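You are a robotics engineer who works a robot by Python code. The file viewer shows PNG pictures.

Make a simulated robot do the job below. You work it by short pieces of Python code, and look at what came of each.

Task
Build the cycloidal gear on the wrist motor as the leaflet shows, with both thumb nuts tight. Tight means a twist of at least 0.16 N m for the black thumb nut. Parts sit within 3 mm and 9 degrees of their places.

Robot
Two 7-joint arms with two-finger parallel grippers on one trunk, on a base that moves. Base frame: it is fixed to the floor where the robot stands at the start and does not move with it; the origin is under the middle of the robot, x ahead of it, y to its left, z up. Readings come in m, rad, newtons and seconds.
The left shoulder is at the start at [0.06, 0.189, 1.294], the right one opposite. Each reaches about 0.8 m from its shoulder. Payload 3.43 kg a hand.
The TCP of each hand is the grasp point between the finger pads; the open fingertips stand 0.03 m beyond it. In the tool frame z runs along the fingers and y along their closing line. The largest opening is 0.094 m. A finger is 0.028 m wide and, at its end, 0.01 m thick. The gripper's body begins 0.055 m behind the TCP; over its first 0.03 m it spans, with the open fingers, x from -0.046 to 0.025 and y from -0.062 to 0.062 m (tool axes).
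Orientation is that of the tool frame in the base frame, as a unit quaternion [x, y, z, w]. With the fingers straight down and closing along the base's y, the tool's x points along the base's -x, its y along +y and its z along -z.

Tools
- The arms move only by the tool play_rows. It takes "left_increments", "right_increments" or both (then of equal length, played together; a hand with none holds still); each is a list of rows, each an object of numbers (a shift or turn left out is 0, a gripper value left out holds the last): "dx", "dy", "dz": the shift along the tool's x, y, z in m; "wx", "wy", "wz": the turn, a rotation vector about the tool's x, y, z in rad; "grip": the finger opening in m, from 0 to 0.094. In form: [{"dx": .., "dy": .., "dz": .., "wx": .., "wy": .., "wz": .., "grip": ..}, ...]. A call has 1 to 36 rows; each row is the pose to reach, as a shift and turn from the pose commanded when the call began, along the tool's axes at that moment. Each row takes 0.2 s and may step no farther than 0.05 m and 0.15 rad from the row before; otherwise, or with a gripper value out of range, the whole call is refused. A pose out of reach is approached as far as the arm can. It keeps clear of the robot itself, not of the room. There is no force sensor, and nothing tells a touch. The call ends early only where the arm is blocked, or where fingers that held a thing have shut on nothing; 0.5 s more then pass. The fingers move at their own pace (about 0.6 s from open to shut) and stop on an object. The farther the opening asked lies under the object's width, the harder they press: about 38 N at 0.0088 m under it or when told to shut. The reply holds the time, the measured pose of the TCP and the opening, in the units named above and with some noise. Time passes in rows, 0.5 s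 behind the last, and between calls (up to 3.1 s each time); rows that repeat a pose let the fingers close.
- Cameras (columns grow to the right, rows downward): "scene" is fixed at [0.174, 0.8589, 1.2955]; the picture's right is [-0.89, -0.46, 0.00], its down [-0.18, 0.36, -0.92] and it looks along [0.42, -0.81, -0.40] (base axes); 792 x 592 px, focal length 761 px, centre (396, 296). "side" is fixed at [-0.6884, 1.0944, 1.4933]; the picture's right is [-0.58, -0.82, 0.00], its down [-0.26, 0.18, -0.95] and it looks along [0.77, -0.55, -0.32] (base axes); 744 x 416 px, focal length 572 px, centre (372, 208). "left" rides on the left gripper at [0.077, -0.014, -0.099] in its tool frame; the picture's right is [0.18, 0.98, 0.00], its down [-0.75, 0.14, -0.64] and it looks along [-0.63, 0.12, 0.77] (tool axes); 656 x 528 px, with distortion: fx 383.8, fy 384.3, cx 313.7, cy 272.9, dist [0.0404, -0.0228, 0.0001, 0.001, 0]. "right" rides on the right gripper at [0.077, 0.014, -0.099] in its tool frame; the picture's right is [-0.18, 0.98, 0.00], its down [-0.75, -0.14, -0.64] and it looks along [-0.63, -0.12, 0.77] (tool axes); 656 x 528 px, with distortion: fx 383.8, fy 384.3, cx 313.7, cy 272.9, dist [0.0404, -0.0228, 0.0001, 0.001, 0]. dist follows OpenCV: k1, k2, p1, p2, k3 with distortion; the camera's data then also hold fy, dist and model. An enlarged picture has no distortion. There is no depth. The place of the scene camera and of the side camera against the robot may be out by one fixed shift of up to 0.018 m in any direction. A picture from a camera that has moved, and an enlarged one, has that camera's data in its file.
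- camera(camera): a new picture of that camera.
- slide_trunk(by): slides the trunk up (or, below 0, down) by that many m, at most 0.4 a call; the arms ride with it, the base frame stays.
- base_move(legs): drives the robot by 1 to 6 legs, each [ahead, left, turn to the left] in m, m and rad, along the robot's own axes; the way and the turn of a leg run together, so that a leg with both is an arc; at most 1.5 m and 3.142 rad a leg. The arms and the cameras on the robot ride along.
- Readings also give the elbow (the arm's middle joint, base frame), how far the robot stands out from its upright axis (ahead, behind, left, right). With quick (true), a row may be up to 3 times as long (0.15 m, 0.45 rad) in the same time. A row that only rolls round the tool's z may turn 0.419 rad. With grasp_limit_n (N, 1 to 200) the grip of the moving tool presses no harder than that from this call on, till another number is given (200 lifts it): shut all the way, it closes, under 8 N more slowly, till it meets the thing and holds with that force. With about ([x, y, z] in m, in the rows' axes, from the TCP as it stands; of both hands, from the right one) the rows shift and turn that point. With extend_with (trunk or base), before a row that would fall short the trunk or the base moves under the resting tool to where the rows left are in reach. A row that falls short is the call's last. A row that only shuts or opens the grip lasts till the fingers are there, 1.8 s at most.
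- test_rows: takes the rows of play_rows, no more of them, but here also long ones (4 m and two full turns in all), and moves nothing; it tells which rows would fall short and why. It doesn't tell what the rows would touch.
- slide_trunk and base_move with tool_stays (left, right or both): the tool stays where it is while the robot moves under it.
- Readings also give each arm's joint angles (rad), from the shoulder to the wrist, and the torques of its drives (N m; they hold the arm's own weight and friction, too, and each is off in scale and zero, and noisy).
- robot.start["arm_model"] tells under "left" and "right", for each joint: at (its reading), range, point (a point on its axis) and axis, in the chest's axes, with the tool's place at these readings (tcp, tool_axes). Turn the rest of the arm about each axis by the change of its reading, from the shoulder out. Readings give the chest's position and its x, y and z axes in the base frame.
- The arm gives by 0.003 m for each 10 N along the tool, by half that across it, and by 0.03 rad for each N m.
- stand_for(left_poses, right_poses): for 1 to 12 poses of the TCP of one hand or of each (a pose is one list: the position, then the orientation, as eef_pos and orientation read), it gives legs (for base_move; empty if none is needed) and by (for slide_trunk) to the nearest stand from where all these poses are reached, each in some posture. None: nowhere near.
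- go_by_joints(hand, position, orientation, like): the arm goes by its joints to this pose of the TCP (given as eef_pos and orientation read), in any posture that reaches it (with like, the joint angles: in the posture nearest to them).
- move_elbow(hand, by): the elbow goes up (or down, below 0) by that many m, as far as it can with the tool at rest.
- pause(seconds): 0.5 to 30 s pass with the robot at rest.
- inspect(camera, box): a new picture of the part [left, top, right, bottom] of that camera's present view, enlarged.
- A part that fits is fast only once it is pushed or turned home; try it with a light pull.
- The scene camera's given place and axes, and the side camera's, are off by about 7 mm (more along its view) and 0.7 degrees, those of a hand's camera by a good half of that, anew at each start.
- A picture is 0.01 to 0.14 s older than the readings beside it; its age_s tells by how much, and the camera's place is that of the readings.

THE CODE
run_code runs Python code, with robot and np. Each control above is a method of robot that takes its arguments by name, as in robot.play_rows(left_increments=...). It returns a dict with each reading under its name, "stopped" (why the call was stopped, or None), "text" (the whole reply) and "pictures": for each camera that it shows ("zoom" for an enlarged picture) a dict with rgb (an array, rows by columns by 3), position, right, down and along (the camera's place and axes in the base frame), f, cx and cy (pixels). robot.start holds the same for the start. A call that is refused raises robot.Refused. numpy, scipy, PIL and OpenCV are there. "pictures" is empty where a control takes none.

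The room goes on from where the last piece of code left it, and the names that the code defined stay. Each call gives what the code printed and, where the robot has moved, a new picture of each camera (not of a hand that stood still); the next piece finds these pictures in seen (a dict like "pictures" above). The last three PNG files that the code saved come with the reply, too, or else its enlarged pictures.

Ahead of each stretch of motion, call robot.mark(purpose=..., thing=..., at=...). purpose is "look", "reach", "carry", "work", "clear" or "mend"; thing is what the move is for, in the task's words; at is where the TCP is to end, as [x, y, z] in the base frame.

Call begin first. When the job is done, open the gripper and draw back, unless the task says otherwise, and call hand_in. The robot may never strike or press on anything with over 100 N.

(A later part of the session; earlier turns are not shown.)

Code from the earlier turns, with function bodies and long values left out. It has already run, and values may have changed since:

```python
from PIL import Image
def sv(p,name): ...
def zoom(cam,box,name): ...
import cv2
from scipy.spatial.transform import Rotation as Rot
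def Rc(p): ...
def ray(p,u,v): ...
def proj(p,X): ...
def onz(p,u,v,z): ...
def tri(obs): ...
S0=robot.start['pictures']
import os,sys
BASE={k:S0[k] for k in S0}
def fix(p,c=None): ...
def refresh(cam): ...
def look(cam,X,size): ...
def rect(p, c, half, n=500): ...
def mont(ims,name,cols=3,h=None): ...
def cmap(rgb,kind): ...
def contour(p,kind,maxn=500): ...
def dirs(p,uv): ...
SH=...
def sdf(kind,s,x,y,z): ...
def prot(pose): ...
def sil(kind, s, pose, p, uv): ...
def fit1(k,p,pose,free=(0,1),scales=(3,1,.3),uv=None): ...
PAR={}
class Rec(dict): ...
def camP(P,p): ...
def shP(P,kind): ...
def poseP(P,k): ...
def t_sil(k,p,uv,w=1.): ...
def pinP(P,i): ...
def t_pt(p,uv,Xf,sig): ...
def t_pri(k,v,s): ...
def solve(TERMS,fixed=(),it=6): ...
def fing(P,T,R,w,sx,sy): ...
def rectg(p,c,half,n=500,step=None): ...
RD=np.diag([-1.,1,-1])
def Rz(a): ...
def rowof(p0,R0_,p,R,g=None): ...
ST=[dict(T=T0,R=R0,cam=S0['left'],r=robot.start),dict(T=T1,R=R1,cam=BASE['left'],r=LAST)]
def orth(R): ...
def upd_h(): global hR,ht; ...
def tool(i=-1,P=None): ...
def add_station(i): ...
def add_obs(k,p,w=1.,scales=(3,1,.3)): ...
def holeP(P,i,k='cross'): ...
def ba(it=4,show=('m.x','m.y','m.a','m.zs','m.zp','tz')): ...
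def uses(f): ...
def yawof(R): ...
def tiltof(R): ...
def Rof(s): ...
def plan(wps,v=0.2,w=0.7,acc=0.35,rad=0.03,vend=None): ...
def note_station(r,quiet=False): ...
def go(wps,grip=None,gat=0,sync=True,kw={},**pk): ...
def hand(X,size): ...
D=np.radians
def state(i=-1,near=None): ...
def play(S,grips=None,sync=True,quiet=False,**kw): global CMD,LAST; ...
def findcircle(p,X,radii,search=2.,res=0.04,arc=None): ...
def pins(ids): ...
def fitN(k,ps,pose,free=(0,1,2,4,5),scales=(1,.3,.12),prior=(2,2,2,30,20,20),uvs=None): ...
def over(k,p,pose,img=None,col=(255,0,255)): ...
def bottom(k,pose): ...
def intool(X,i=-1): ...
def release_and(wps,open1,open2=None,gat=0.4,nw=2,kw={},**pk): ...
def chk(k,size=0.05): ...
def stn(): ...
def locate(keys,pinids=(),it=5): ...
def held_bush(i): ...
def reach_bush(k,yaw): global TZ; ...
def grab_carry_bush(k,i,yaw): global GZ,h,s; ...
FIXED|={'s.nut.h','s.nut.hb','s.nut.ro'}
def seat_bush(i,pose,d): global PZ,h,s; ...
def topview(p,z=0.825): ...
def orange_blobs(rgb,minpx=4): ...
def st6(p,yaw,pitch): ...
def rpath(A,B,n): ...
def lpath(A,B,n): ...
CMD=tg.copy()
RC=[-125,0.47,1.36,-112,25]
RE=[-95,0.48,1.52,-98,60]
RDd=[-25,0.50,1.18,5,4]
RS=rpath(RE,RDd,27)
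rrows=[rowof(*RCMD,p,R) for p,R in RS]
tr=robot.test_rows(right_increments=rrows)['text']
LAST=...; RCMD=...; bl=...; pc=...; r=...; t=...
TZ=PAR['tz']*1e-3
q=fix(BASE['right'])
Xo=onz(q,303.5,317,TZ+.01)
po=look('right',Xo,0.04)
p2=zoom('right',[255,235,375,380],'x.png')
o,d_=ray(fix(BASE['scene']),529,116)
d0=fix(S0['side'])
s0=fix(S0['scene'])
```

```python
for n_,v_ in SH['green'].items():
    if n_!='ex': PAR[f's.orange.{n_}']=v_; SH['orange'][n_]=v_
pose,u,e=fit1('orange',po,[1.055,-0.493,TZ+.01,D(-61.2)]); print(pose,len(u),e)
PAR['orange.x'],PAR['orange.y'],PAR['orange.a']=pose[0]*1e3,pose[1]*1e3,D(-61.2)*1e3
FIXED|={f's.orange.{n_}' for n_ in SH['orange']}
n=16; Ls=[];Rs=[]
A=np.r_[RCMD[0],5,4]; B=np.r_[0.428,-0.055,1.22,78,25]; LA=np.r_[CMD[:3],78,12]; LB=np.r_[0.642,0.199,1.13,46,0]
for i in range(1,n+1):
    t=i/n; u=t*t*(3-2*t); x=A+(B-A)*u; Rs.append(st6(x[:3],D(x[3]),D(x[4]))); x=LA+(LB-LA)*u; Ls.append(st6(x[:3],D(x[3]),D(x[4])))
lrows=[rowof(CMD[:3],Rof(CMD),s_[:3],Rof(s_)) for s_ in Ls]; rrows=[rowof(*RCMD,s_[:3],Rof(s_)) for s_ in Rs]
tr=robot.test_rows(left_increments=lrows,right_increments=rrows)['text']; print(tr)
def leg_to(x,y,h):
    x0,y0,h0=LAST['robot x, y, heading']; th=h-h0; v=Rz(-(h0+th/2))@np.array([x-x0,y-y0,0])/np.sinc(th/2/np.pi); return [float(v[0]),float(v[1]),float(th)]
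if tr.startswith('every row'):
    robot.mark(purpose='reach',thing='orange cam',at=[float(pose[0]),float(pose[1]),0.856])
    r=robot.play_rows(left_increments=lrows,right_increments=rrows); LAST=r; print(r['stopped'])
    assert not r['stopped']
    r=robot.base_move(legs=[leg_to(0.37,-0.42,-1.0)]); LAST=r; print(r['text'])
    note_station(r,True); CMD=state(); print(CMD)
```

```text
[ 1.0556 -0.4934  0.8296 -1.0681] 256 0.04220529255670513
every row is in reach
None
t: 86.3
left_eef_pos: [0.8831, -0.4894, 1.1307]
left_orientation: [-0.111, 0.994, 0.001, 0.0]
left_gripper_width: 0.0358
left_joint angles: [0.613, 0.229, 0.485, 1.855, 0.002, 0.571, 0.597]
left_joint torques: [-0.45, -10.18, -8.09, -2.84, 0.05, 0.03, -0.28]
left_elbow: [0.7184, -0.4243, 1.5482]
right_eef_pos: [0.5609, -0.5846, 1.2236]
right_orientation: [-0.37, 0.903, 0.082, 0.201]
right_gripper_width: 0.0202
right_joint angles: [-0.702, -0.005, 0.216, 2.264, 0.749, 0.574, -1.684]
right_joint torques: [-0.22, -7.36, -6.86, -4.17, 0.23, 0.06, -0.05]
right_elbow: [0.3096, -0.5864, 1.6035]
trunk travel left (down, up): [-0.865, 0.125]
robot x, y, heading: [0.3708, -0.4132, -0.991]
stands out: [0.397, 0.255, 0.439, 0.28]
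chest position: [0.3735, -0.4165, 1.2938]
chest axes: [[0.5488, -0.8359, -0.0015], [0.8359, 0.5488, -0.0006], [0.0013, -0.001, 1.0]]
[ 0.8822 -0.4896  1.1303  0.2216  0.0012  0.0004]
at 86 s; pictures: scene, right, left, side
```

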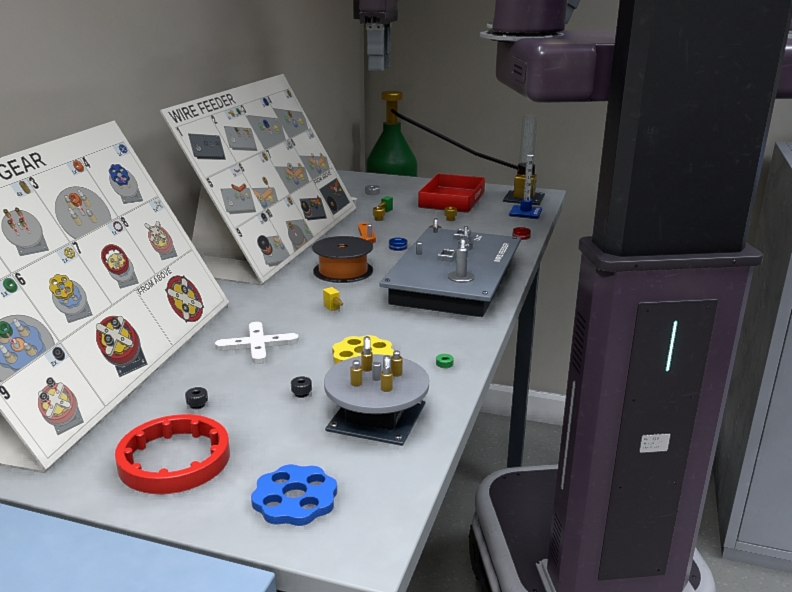

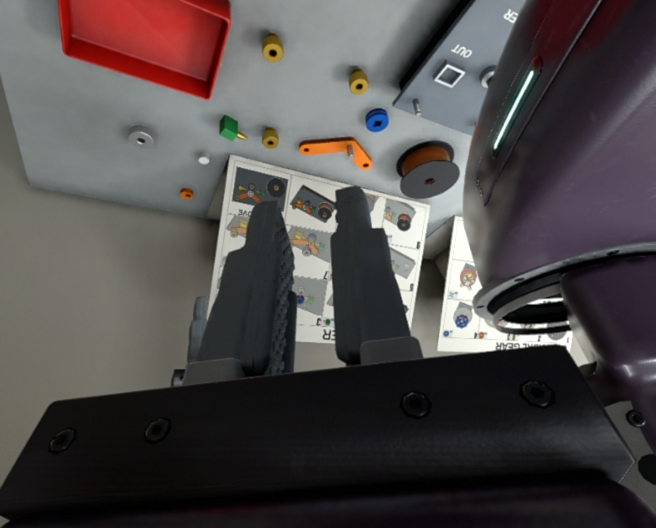

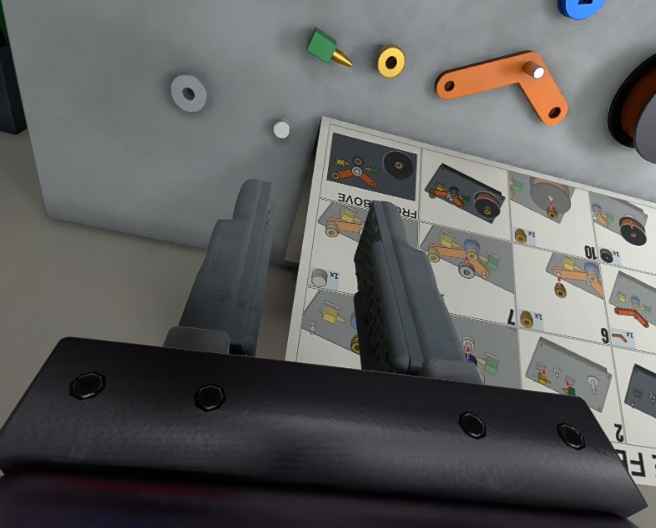

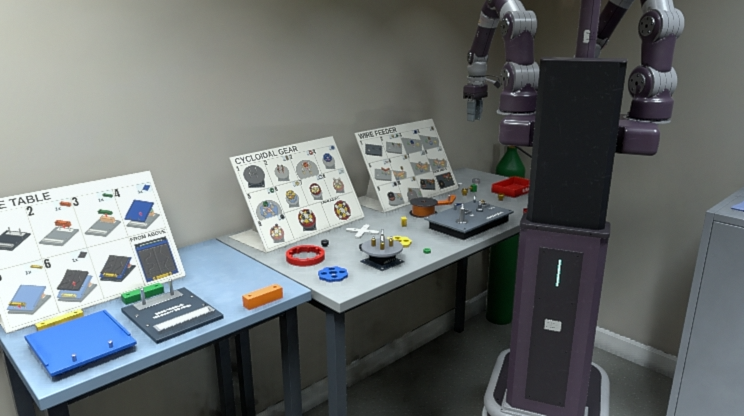

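```python
refresh('right'); ql=fix(BASE['left']); qr=fix(BASE['right'])
e1,e2=onz(ql,50,218,TZ),onz(ql,205,248,TZ); Xo=poseP(PAR,'orange')[:3]
u_=(e2-e1)/np.linalg.norm(e2-e1); print('back edge',e1,e2,'dist',np.cross(u_,Xo-e1)[2])
c0=onz(ql,322,116,TZ+.004); o,d_=ray(ql,286,360); print('leaflet corner',c0)
top=np.array([1.0629,-0.4354,1.0847]); u_=(top-c0)*[1,1,0]; u_/=np.linalg.norm(u_); print('side dist',np.cross(u_,Xo-c0)[2],np.degrees(np.arctan2(u_[1],u_[0])), 'sheet',onz(ql,284,265,TZ),np.cross(u_,onz(ql,284,265,TZ)-c0)[2])
print('edge check',proj(ql,np.array([c0+(top-c0)*t for t in(.5,.6,.7,.8,.9)])))
po2=look('right',Xo,0.05); pose,u,e=fit1('orange',po2,poseP(PAR,'orange')); print(pose,len(u),e)
mont([zoom('right',[130,120,270,300],'x.png')['rgb'][::-1,::-1],zoom('left',[180,90,350,360],'x.png')['rgb'][::-1,::-1],rectg(po2,pose,.02)],'a.png',3); os.remove('x.png')
side=np.array([0.21,-0.978,0]); fw=np.array([0.978,0.21,0])
W=[[*(Xo+0.04*side-0.06*fw)[:2],1.0,D(12)],[*(Xo+0.03*side-0.01*fw)[:2],0.89,D(12)],[*(Xo+0.004*side-0.002*fw)[:2],0.875,D(12)]]
S=plan(W,rad=[0.08,0.03],v=0.18,acc=0.2)
print(len(S),robot.test_rows(left_increments=[rowof(CMD[:3],Rof(CMD),s_[:3],Rof(s_)) for s_ in list(S)+[np.r_[Xo[:2],0.853,D(12),0,0]]])['text'])
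```

```text
back edge [ 1.1653 -0.7198  0.8196] [ 1.1356 -0.5367  0.8196] dist 0.07202760084392126
leaflet corner [ 0.9221 -0.4644  0.8236]
side dist -0.05538030602699215 11.627355858289967 sheet [ 1.1216 -0.4321  0.8196] -0.008597903572516656
edge check [[306.7854 248.1729]
 [303.146  279.8   ]
 [299.2476 313.678 ]
 [295.0537 350.1252]
 [290.5217 389.5203]]
[ 1.0533 -0.4929  0.8295 -1.0681] 261 0.08567818978827335
14 every row is in reach
at 86 s; pictures: scene, side, a.png
```

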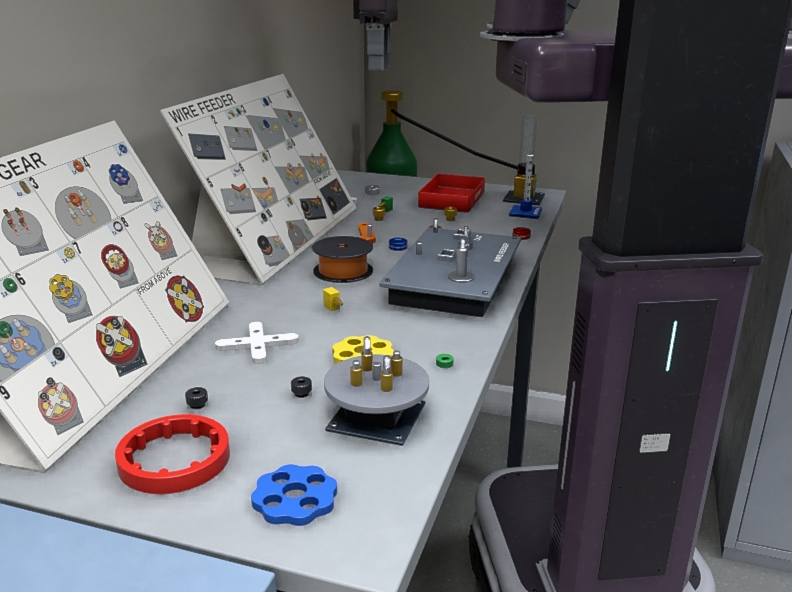

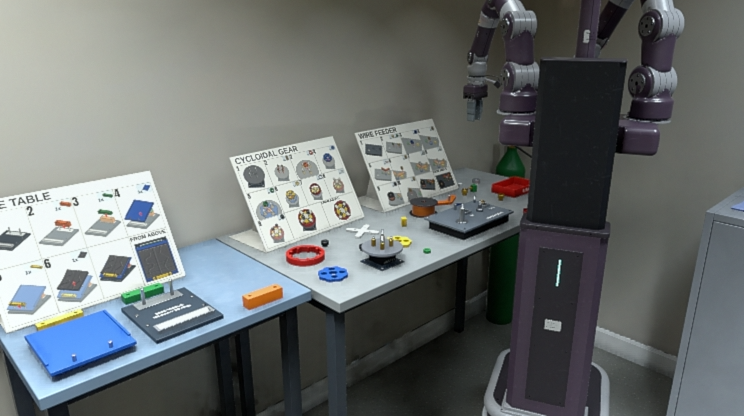

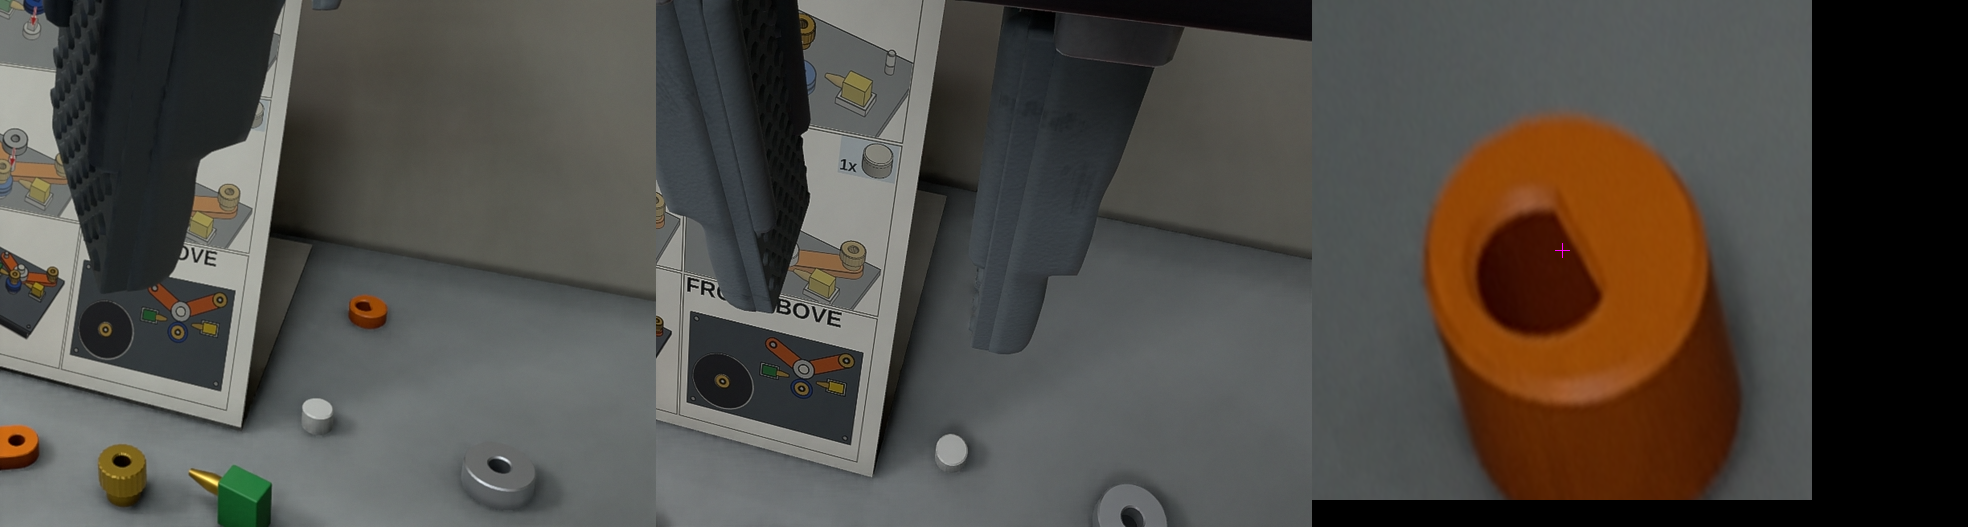

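```python
p=look('side',CMD[:3]+[0,0,0.13],0.36); im=cv2.resize(p['rgb'],None,fx=2,fy=2,interpolation=cv2.INTER_CUBIC); q=fix(p)
dv=(CMD[:3]-q['position'])*[1,1,0]; dv/=np.linalg.norm(dv); nv=np.array([dv[1],-dv[0],0])
for off,col in((0,(0,255,0)),(.05,(255,0,255)),(-.05,(255,0,255)),(.04,(255,255,0)),(-.04,(255,255,0))):
    uv=proj(q,np.array([CMD[:3]+nv*off+[0,0,z] for z in(-.03,.28)]))*2; cv2.line(im,tuple(uv[0].astype(int)),tuple(uv[1].astype(int)),col,1)
Image.fromarray(im).save('a.png')
```

```text
at 86 s; pictures: a.png
```

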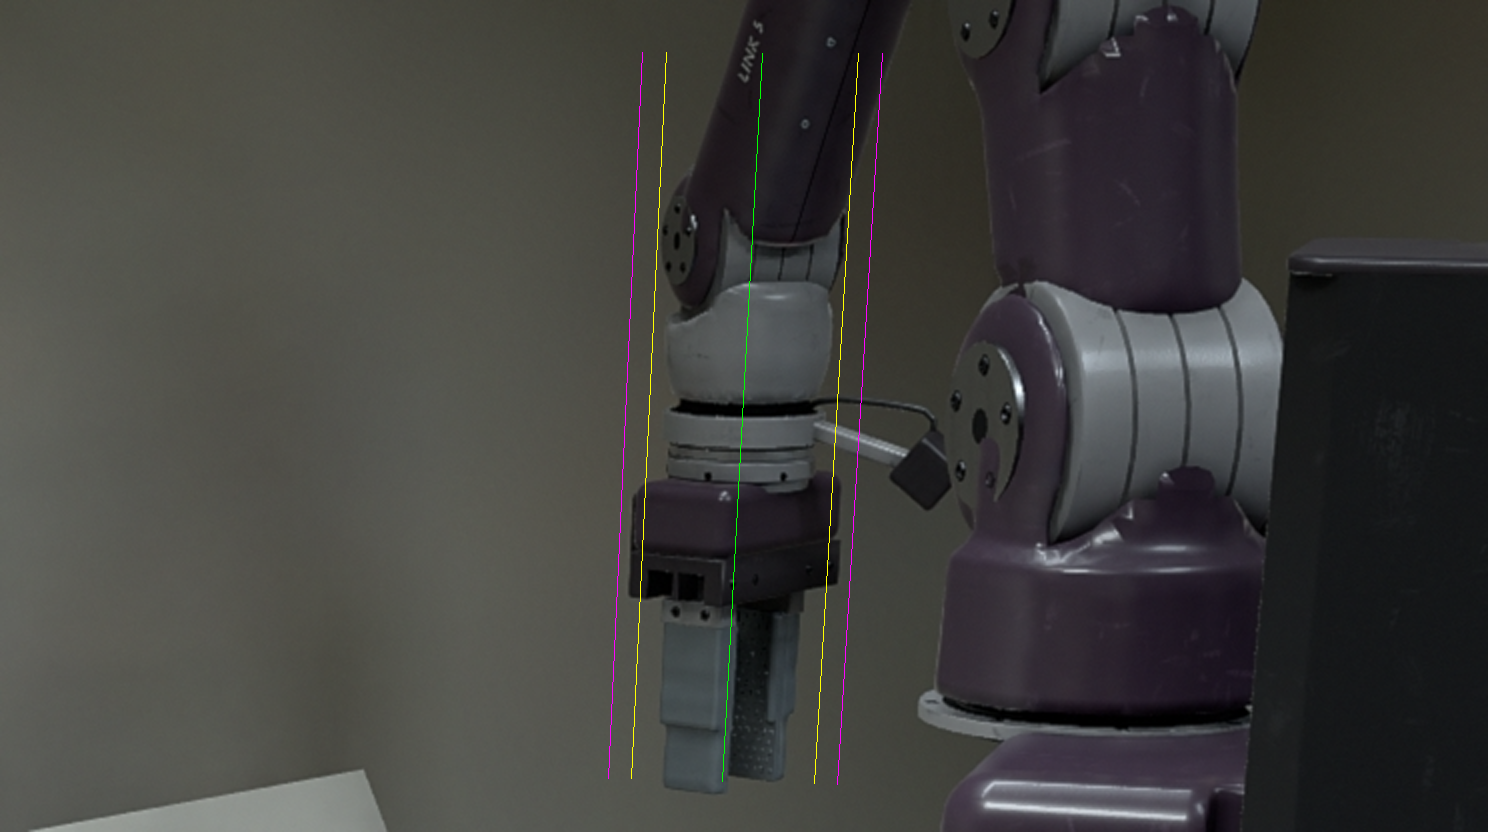

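```python
Xo=np.array([1.0545,-0.4932,TZ+.01]); PAR['orange.x'],PAR['orange.y']=Xo[:2]*1e3
fw=Rz(D(9.3))[:,0]; side=-Rz(D(9.3))[:,1]
W=[[*(Xo+0.045*side-0.06*fw)[:2],1.0,D(9.3)],[*(Xo+0.035*side-0.005*fw)[:2],0.885,D(9.3)],[*(Xo+0.004*side)[:2],0.869,D(9.3)]]
robot.mark(purpose='reach',thing='orange cam',at=[Xo[0],Xo[1],0.856])
go(W,rad=[0.08,0.025],v=0.18,acc=0.18)
refresh('right'); h=hand(Xo,0.04); pr=look('right',Xo+[0,0,.005],.05); pw=look('right',Xo+[0,0,.13],.3)
pose,u,e=fit1('orange',h,poseP(PAR,'orange')); print(pose,len(u),e,intool(pose))
mont([over('orange',h,pose),pr['rgb'][::-1,::-1],pw['rgb'][::-1,::-1],rectg(h,pose,.0125)],'a.png',2)
```

```text
st27 t=89.9 at [1055.1 -498.2  869.2] yaw 9.54 err [-0.1 -1.   0.2  4.2  0.2 -0.3] eef-cam [-0.4 -0.1  0.2] w 0.0358 
   q [0.721, 1.429, 0.246, 0.785, 0.0, 0.679, 0.435] tau [-0.73, -17.0, -9.55, -3.58, 0.08, 0.08, -0.25] chest z 1.2927
[ 1.0565 -0.4926  0.8295 -1.0681] 1126 0.07675297353018351 [-1.9245  5.1624 39.4768]
at 90 s; pictures: scene, left, side, a.png
```

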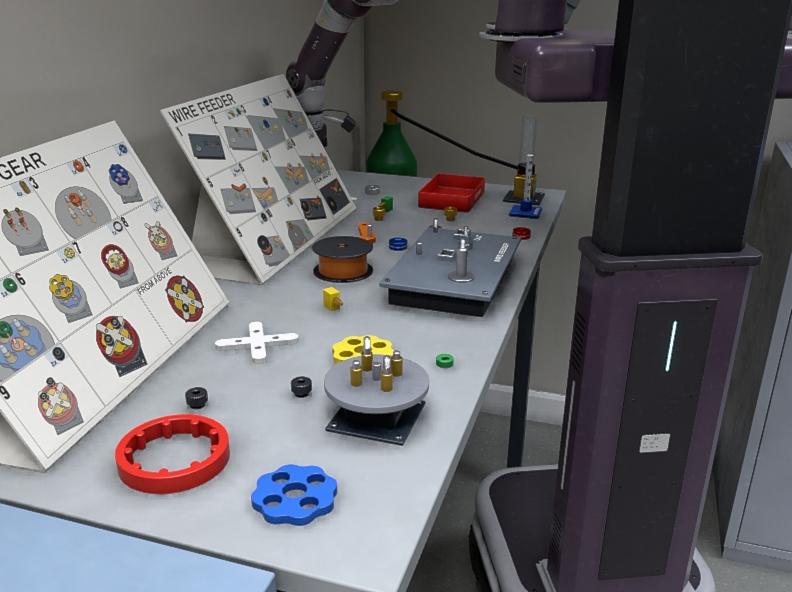

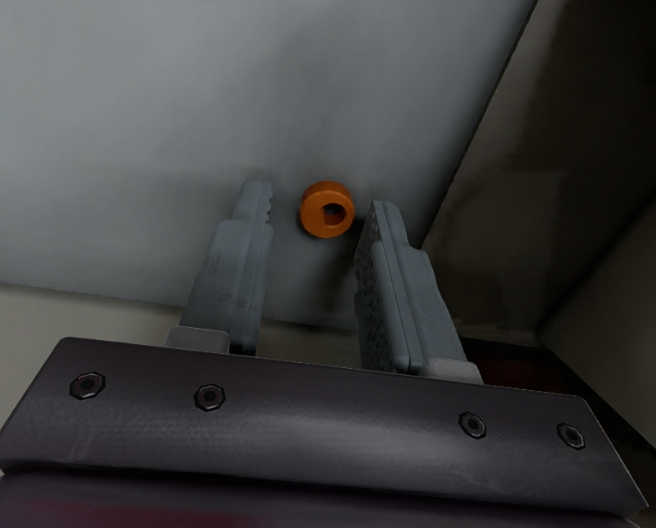

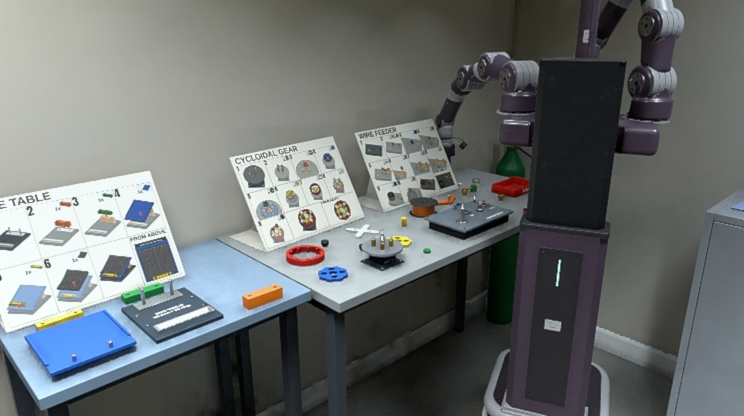

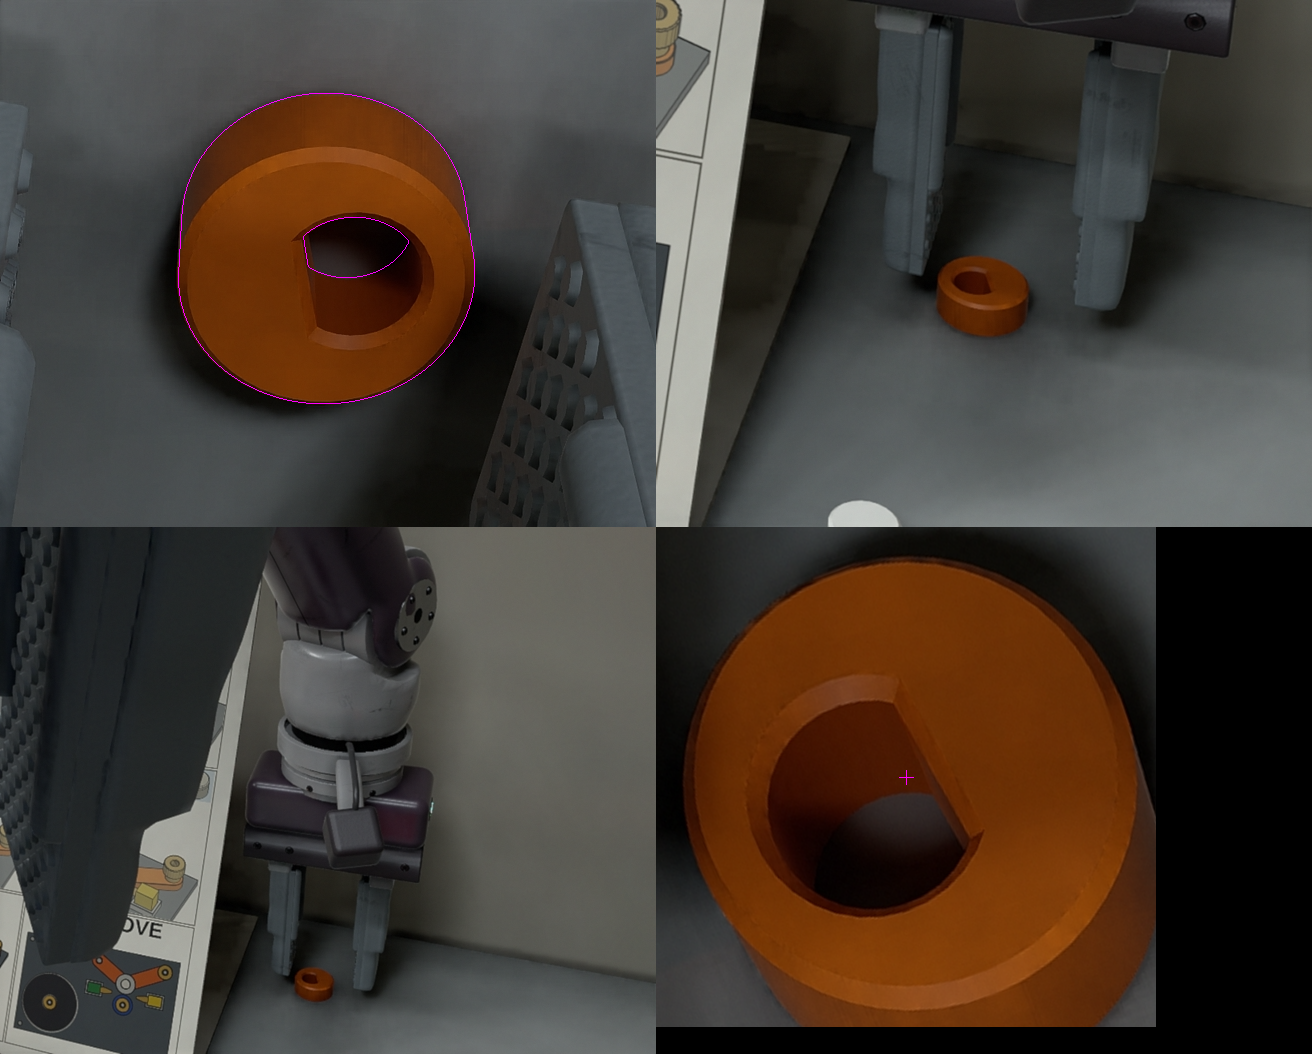

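```python
for k in('orange','green'):
    for n_,v_ in dict(ri=5.25,fl=3.25).items(): PAR[f's.{k}.{n_}']=v_; SH[k][n_]=v_
pose[3]=D(-62.1); pz=fitN('orange',[h],pose,free=(0,1,2),prior=(5,5,5,30,20,20)); print(intool(pz),SH['orange'])
d=(intool(pose)*2+intool(pz))/3; assert abs(intool(pz)[2]-intool(pose)[2])<2
a_=CMD.copy(); a_[:3]+=Rof(CMD)@np.array([d[0],d[1],4])*1e-3; g=a_.copy(); g[2]=CMD[2]-(d[2]-26.4)*1e-3
go([a_,g],v=0.04,acc=0.1,rad=0.003,sync=False)
h=hand(Xo,0.04); p1,u,e=fit1('orange',h,pose); p2=fitN('orange',[h],p1,free=(0,1,2),prior=(5,5,5,30,20,20)); print(intool(p1),intool(p2))
refresh('right'); pr=look('right',Xo+[0,0,.005],.05)
mont([over('orange',h,p2),pr['rgb'][::-1,::-1]],'a.png',2)
```

```text
fit orange [(926, 1151)]
[-2.3094  5.2858 40.2372] {'h': np.float64(9.942051949424048), 'ro': np.float64(11.292585015795346), 'ri': 5.25, 'ex': -2.0, 'fl': 3.25, 'c': 0.6}
st28 t=91.2 at [1056.7 -490.9  855.7] yaw 9.56 err [0.3 1.  0.  3.5 0.2 0.8] eef-cam [ 0.6 -0.6 -0.8] w 0.0358 
   q [0.733, 1.485, 0.227, 0.742, 0.0, 0.686, 0.424] tau [-0.41, -17.5, -9.46, -3.71, 0.1, -0.06, -0.31] chest z 1.2927
fit orange [(1014, 1144)]
[ 1.4041  0.0325 27.0321] [ 0.9484  0.1488 27.8138]
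at 91 s; pictures: scene, left, side, a.png
```

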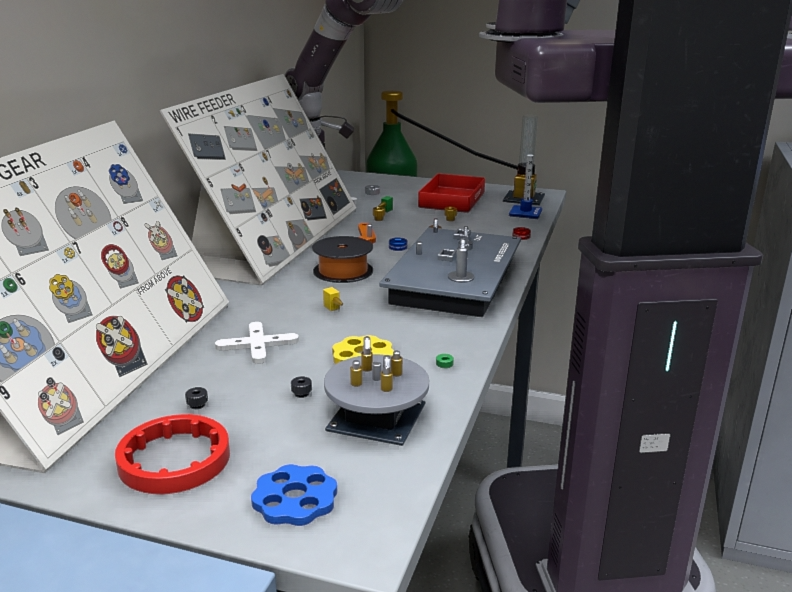

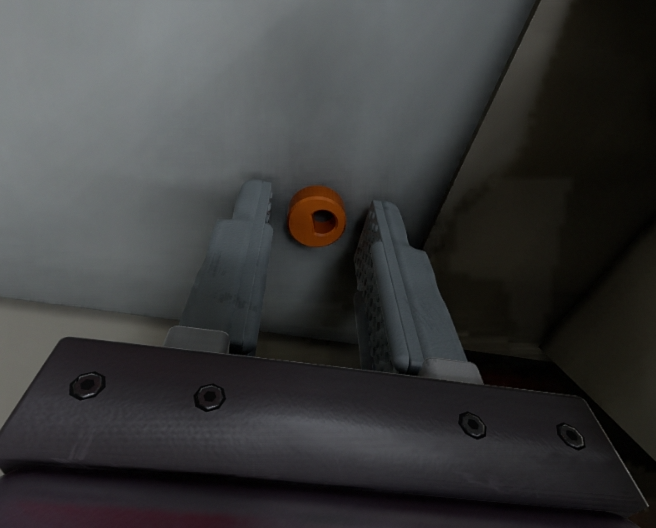

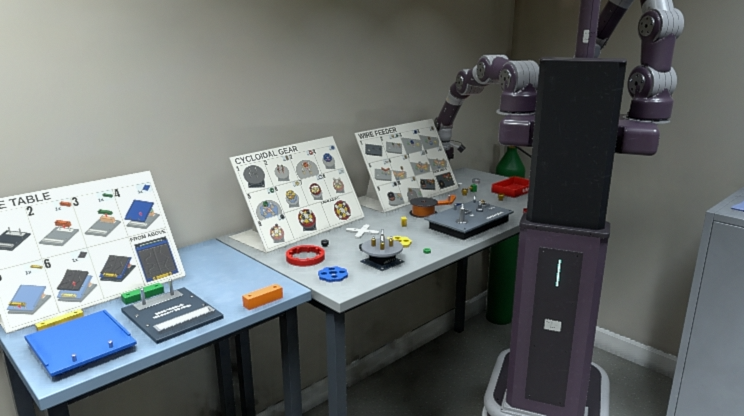

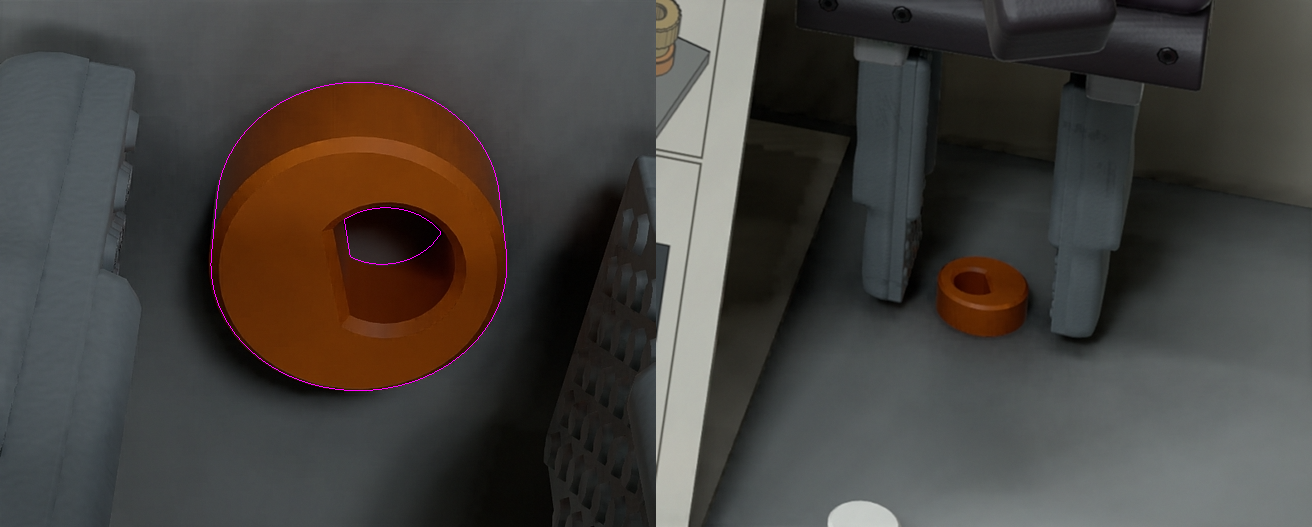

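```python
for k in('orange','green'): PAR[f's.{k}.c']=0.85; SH[k]['c']=0.85
qr=fix(pr); p_,R_=tool(-1,PAR)
cs=np.array([p_+R_@np.array([13.7,sy*18.45,30])*1e-3 for sy in(1,-1)]); off=np.array([[246,304],[396,334]])-proj(qr,cs); print(off)
pr_pose,u,e=fit1('orange',pr,p1); uvc=proj(qr,pr_pose[:3])[0]-off.mean(0)
X3,e=tri([(qr,*uvc),(fix(h),*proj(fix(h),p1[:3])[0])]); print(intool(X3),e)
print(intool(fitN('orange',[h],p1,free=(0,1,2),prior=(5,5,5,30,20,20))))
```

```text
[[-172.2377   75.7407]
 [ 124.8871  134.5537]]
[-43.3712   7.5249  99.0598] [0.0013, 0.0013]
fit orange [(1016, 1144)]
[ 1.6554 -0.0435 26.5702]
at 91 s; pictures: none, as the robot has not moved
```

```python
H_,W_=pr['rgb'].shape[:2]; off=np.array([W_,H_])-np.array([[246,304],[396,334]])-proj(qr,cs); print(off)
uvc=proj(qr,pr_pose[:3])[0]-off.mean(0); X3,e=tri([(qr,*uvc),(fix(h),*proj(fix(h),p1[:3])[0])]); print(intool(X3),e)
assert 25<intool(X3)[2]<28
g=CMD.copy(); g[2]-=0.0004
play([g],{0:0.0},sync=False,grasp_limit_n=12)
def held(k,t0,yaw,size=0.04,free=(0,1,2,4,5),extra=()):
    global h
    add_station(len(ST)-1); p_,R_=tool(-1,PAR); X=p_+R_@np.array(t0)*1e-3; h=hand(X,size)
    pose=fitN(k,[h,*extra],np.r_[X,yawof(R_)+yaw,tiltof(R_)],free=free); print('held',intool(pose),'tilt',pose[4:]); return pose
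rel=D(-62.1-9.55); pose=held('orange',[1.5,0,26.2],rel); im0=over('orange',h,pose)
assert 0.020<LAST['left_gripper_width']<0.024
robot.mark(purpose='carry',thing='orange cam',at=[PAR['m.x']*1e-3,PAR['m.y']*1e-3-0.002,0.928])
c_=CMD[:3]
go([[*(c_+0.002*side)[:2],0.868,D(9.3)],[*(c_+0.04*side-0.01*fw)[:2],0.885,D(9.3)],[*(c_+0.045*side-0.10*fw)[:2],0.99,D(0)],[0.80,-0.42,1.03,D(-10)]],rad=[0.007,0.02,0.07],v=0.16,acc=0.18)
pose=held('orange',intool(pose,-2),rel)
mont([im0,over('orange',h,pose)],'a.png',2)
```

```text
[[ -8.2377  -5.2593]
 [-11.1129  -6.4463]]
[ 1.779   0.104  26.4185] [0.0001, 0.0001]
st29 t=92.5 at [1056.6 -491.8  855. ] yaw 9.19 err [ 0.3  0.1 -0.3 -3.  -6.4  4.3] eef-cam [ 0.5 -0.5 -0.4] w 0.022 
   q [0.735, 1.489, 0.225, 0.74, 0.007, 0.688, 0.41] tau [-0.99, -17.47, -9.5, -3.51, 0.07, 0.05, -0.25] chest z 1.2927
fit orange [(772, 1146)]
held [ 0.6145 -0.0646 25.6019] tilt [-0.0059  0.0051]
st30 t=96.5 at [ 799.9 -417.4 1028.4] yaw -10.21 err [-0.1  2.6 -1.6 -3.6 -2.  -3. ] eef-cam [ 0.8 -0.   0.9] w 0.022 
   q [0.757, 0.232, 0.777, 2.068, 0.003, 0.061, 0.051] tau [-1.26, -8.55, -6.82, -0.82, 0.12, 0.12, -0.28] chest z 1.2927
fit orange [(770, 1198)]
held [ 0.6781 -0.0509 25.5384] tilt [-0.0018 -0.0009]
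at 96 s; pictures: scene, left, side, a.png
```

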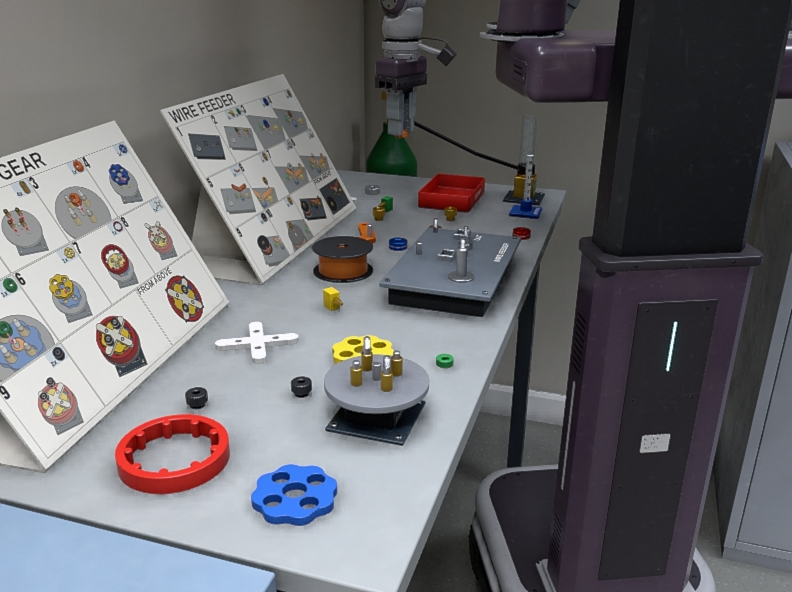

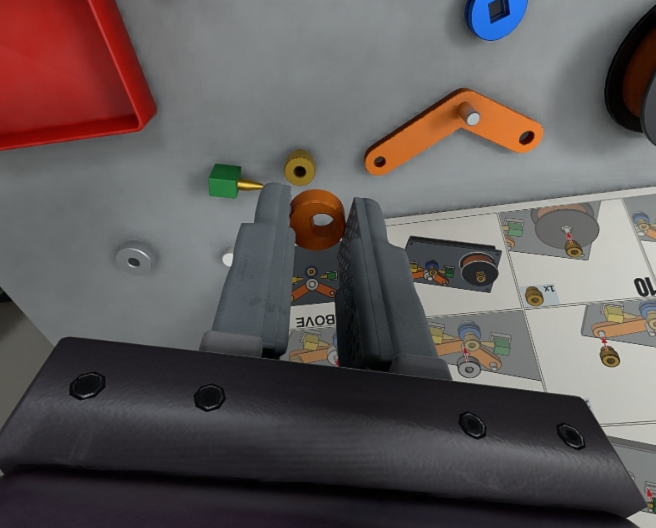

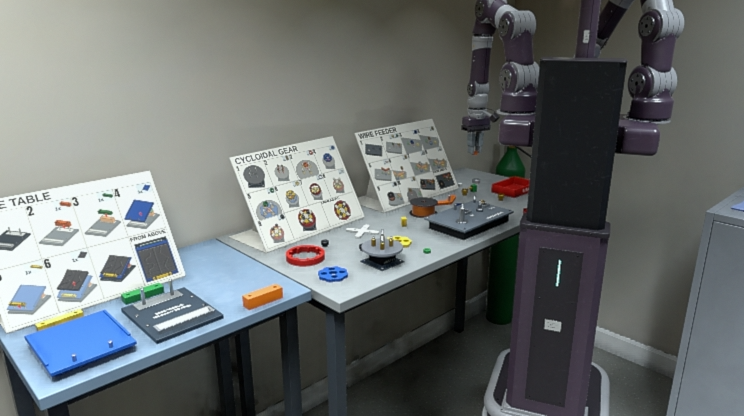

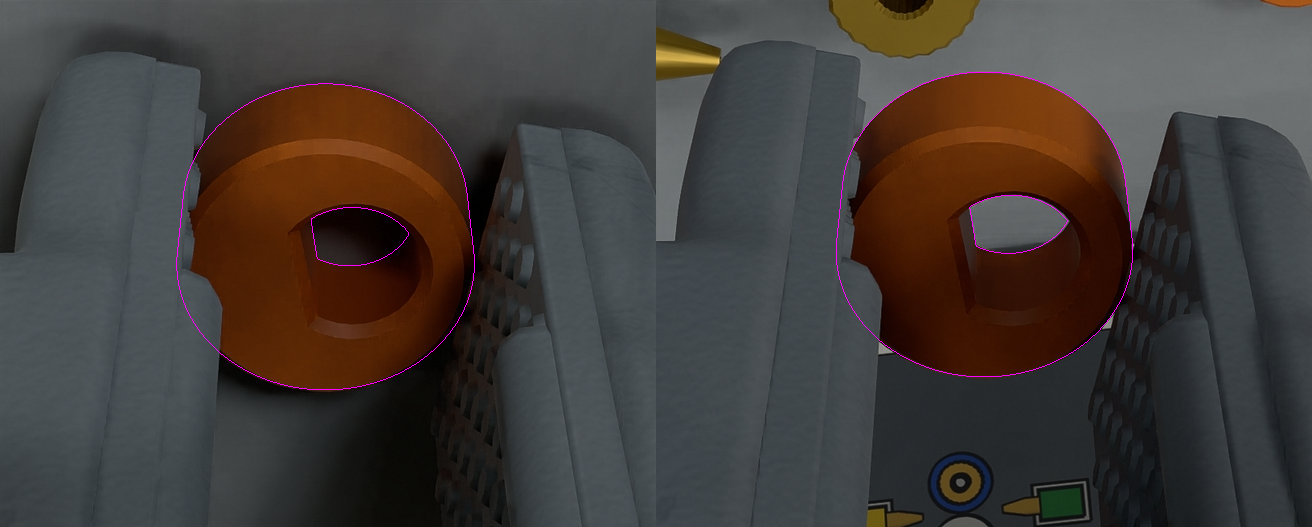

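```python
tin=intool(pose)
r=robot.base_move(legs=[leg_to(0.10,0.09,-0.991)]); LAST=r; print(r['stopped'],r['robot x, y, heading'],r['left_gripper_width'])
note_station(r,True); CMD=state(); print(CMD)
pose=held('orange',tin,rel); assert np.abs(intool(pose)-tin).max()<1.5
FL=PAR['m.a']*1e-3-np.pi/4; nfl=Rz(FL)[:,0]; SHF=pinP(PAR,4)
yaw=FL-rel; C=SHF+0.002*nfl; tg=C-Rz(yaw)@RD@(tin*[1,1,0])*1e-3; print(np.degrees(yaw),tg)
go([[tg[0],tg[1],0.975,yaw],[tg[0],tg[1],0.944,yaw]],rad=0.025,v=0.15,acc=0.15)
refresh('right'); s=look('scene',SHF+[0,0,.01],.07); pr=look('right',SHF+[0,0,.01],.07); h2=hand(SHF+[0,0,.008],.07)
mont([h2,s,pr['rgb'][::-1,::-1]],'a.png',2)
```

```text
None [0.1037, 0.0768, -0.99] 0.022
[ 0.5324  0.0785  1.029  -0.1746 -0.0011 -0.0033]
fit orange [(744, 1497)]
held [ 0.971  -0.1029 24.9892] tilt [-0.0078 -0.0055]
-9.739798158255885 [0.5239 0.2008 0.8892]
st32 t=102.6 at [524.6 200.2 945. ] yaw -9.97 err [ 0.7 -0.6  1.  -3.9 -1.  -3.6] eef-cam [-0.1  0.7  0.4] w 0.022 
   q [1.274, 0.48, 0.946, 1.836, -0.021, -0.124, -0.443] tau [-0.83, -9.83, -5.82, 0.3, 0.16, -0.06, -0.31] chest z 1.2936
at 103 s; pictures: scene, right, left, side, a.png
```

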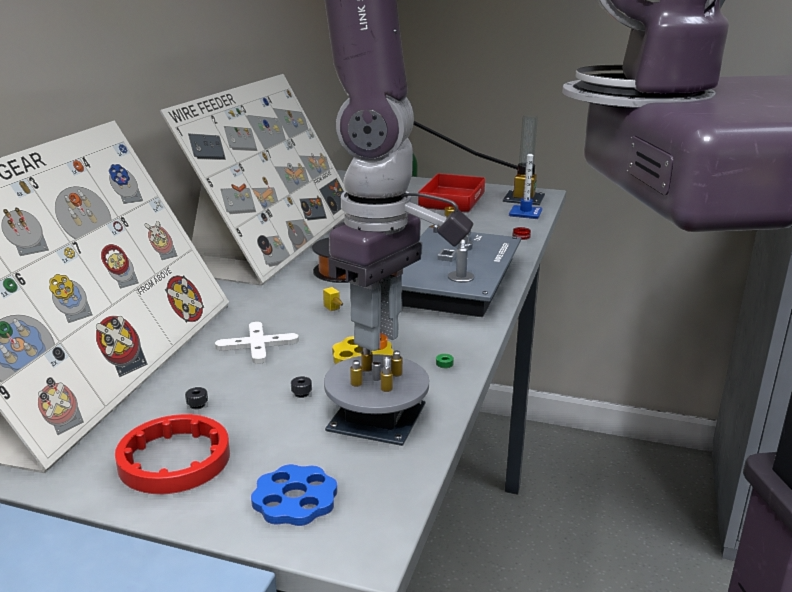

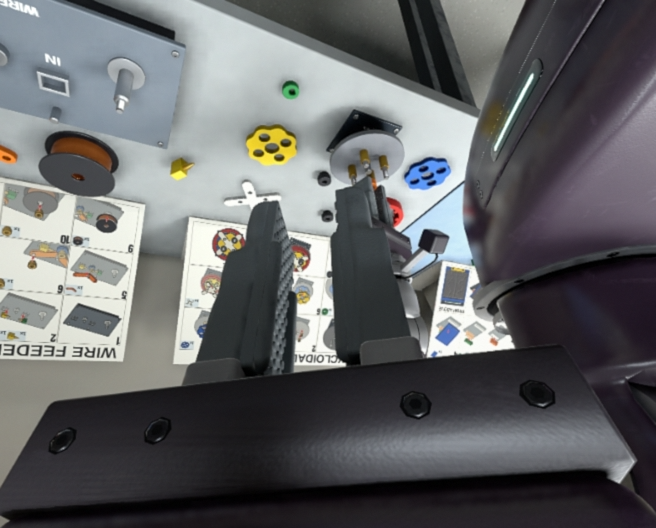

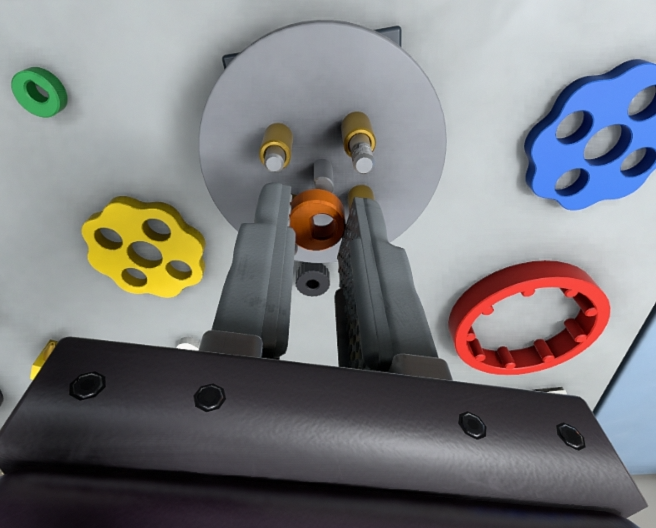

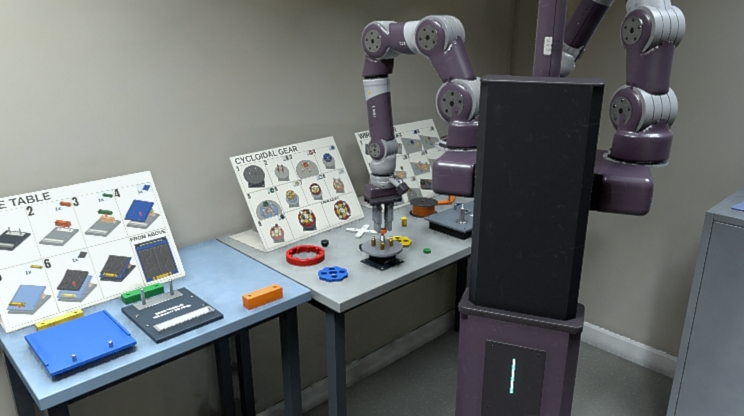

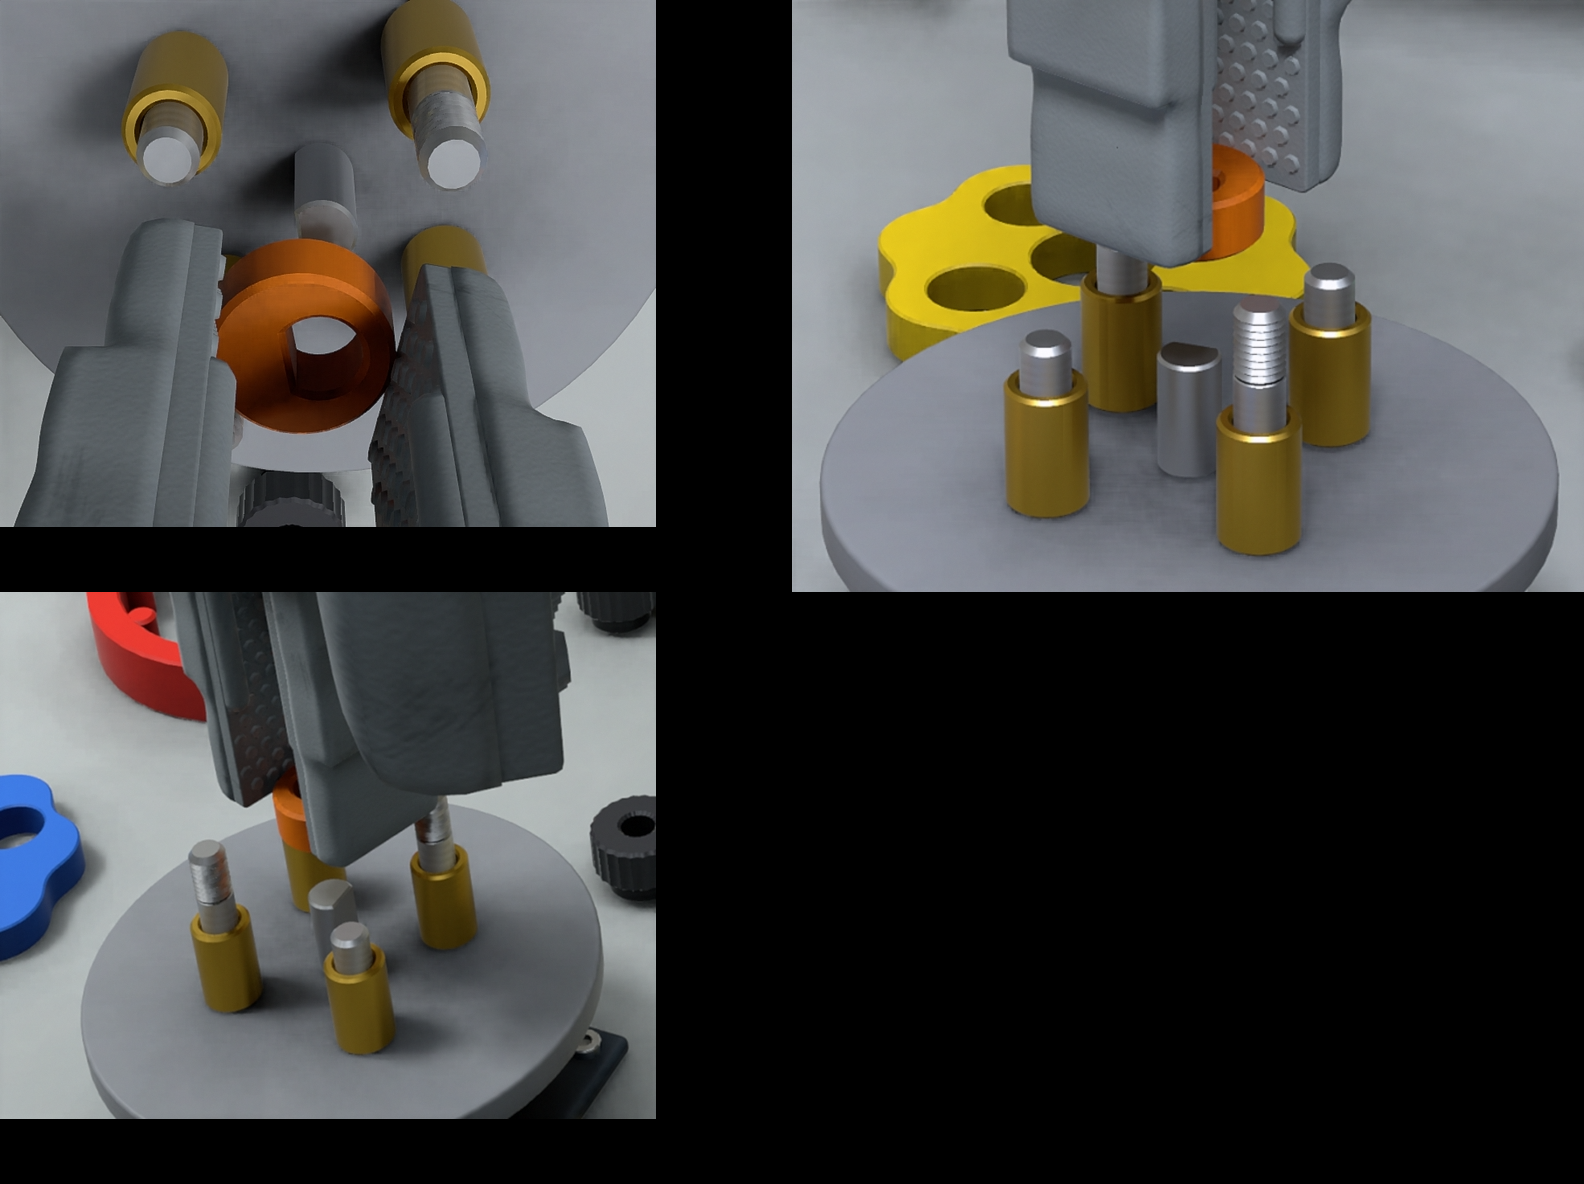

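```python
v=locate(['green','yellow','ring','blue'],[2,3])
def cam_meas(k,tin,rel):
    global s,FL,SHF
    FL=PAR['m.a']*1e-3-np.pi/4; SHF=pinP(PAR,4); s=look('scene',SHF+[0,0,.01],.07)
    pose=held(k,tin,rel,free=(0,1,2,3,4,5),extra=[s])
    hb=pose[:3]+prot(pose)@np.array([SH[k]['ex'],0,-SH[k]['h']])*1e-3; d=SHF-hb
    p_,R_=tool(-1,PAR); tip=p_[2]-0.03
    print('shaft - hole bottom',d*1e3,'flat',np.degrees(pose[3]),'want',np.degrees(FL),'tips above pins',tip*1e3-PAR['m.zp'])
    print('pins in tool',[intool(pinP(PAR,i))[:2].round(1) for i in range(4)])
    mont([over(k,h,pose),over(k,s,pose),rect(camP(PAR,h),pose,.0125)],'a.png',2); return pose,d
pose,d=cam_meas('orange',tin,rel)
```

```text
green left [ 0.5 -0.2  0.   0. ] 1255 0.09
yellow left [ 0.2 -0.2  0.   1.3] 2164 0.06
ring left [-0.3 -0.7  0.   1.8] 2095 0.13
blue left [-0.  -1.   0.   1.2] 2128 0.05
pin 2 [ 5.    0.08 -0.76  2.95]
pin 3 [ 4.2   0.08 -0.62  3.  ]
cost 539.3 m.x=523.11(0.28) m.y=202.79(0.26) m.a=-635.42(1.29) m.zs=909.86(0.35) m.zp=897.94(0.35) m.zc=889.32(0.36) tz=819.62(0.34) b1.x=433.39(0.32) b1.y=389.79(0.31) b2.x=457.81(0.30) b2.y=321.08(0.29) b3.x=493.18(0.30) b3.y=279.61(0.28)
left [ 0.1013 -2.8845  0.2543  4.9885 -2.7352  0.8796] scene [-2.1837 -1.8027 14.8464 -2.9954 14.4207 -0.7412]
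station [ 0.79  0.23 -0.64  0.87 -0.97  0.89] [ 0.53 -0.63  0.88]
fit orange [(817, 1462), (181, 299)]
held [ 0.5728  0.0074 25.8489] tilt [-0.0082 -0.0117]
shaft - hole bottom [ -0.8239   0.8263 -19.9816] flat -81.92074209448079 want -81.40677963033055 tips above pins 17.172323463647103
pins in tool [array([-19.8,  -8.3]), array([-8.8, 24.4]), array([23.9, 13.4]), array([ 12.9, -19.3])]
at 103 s; pictures: a.png
```

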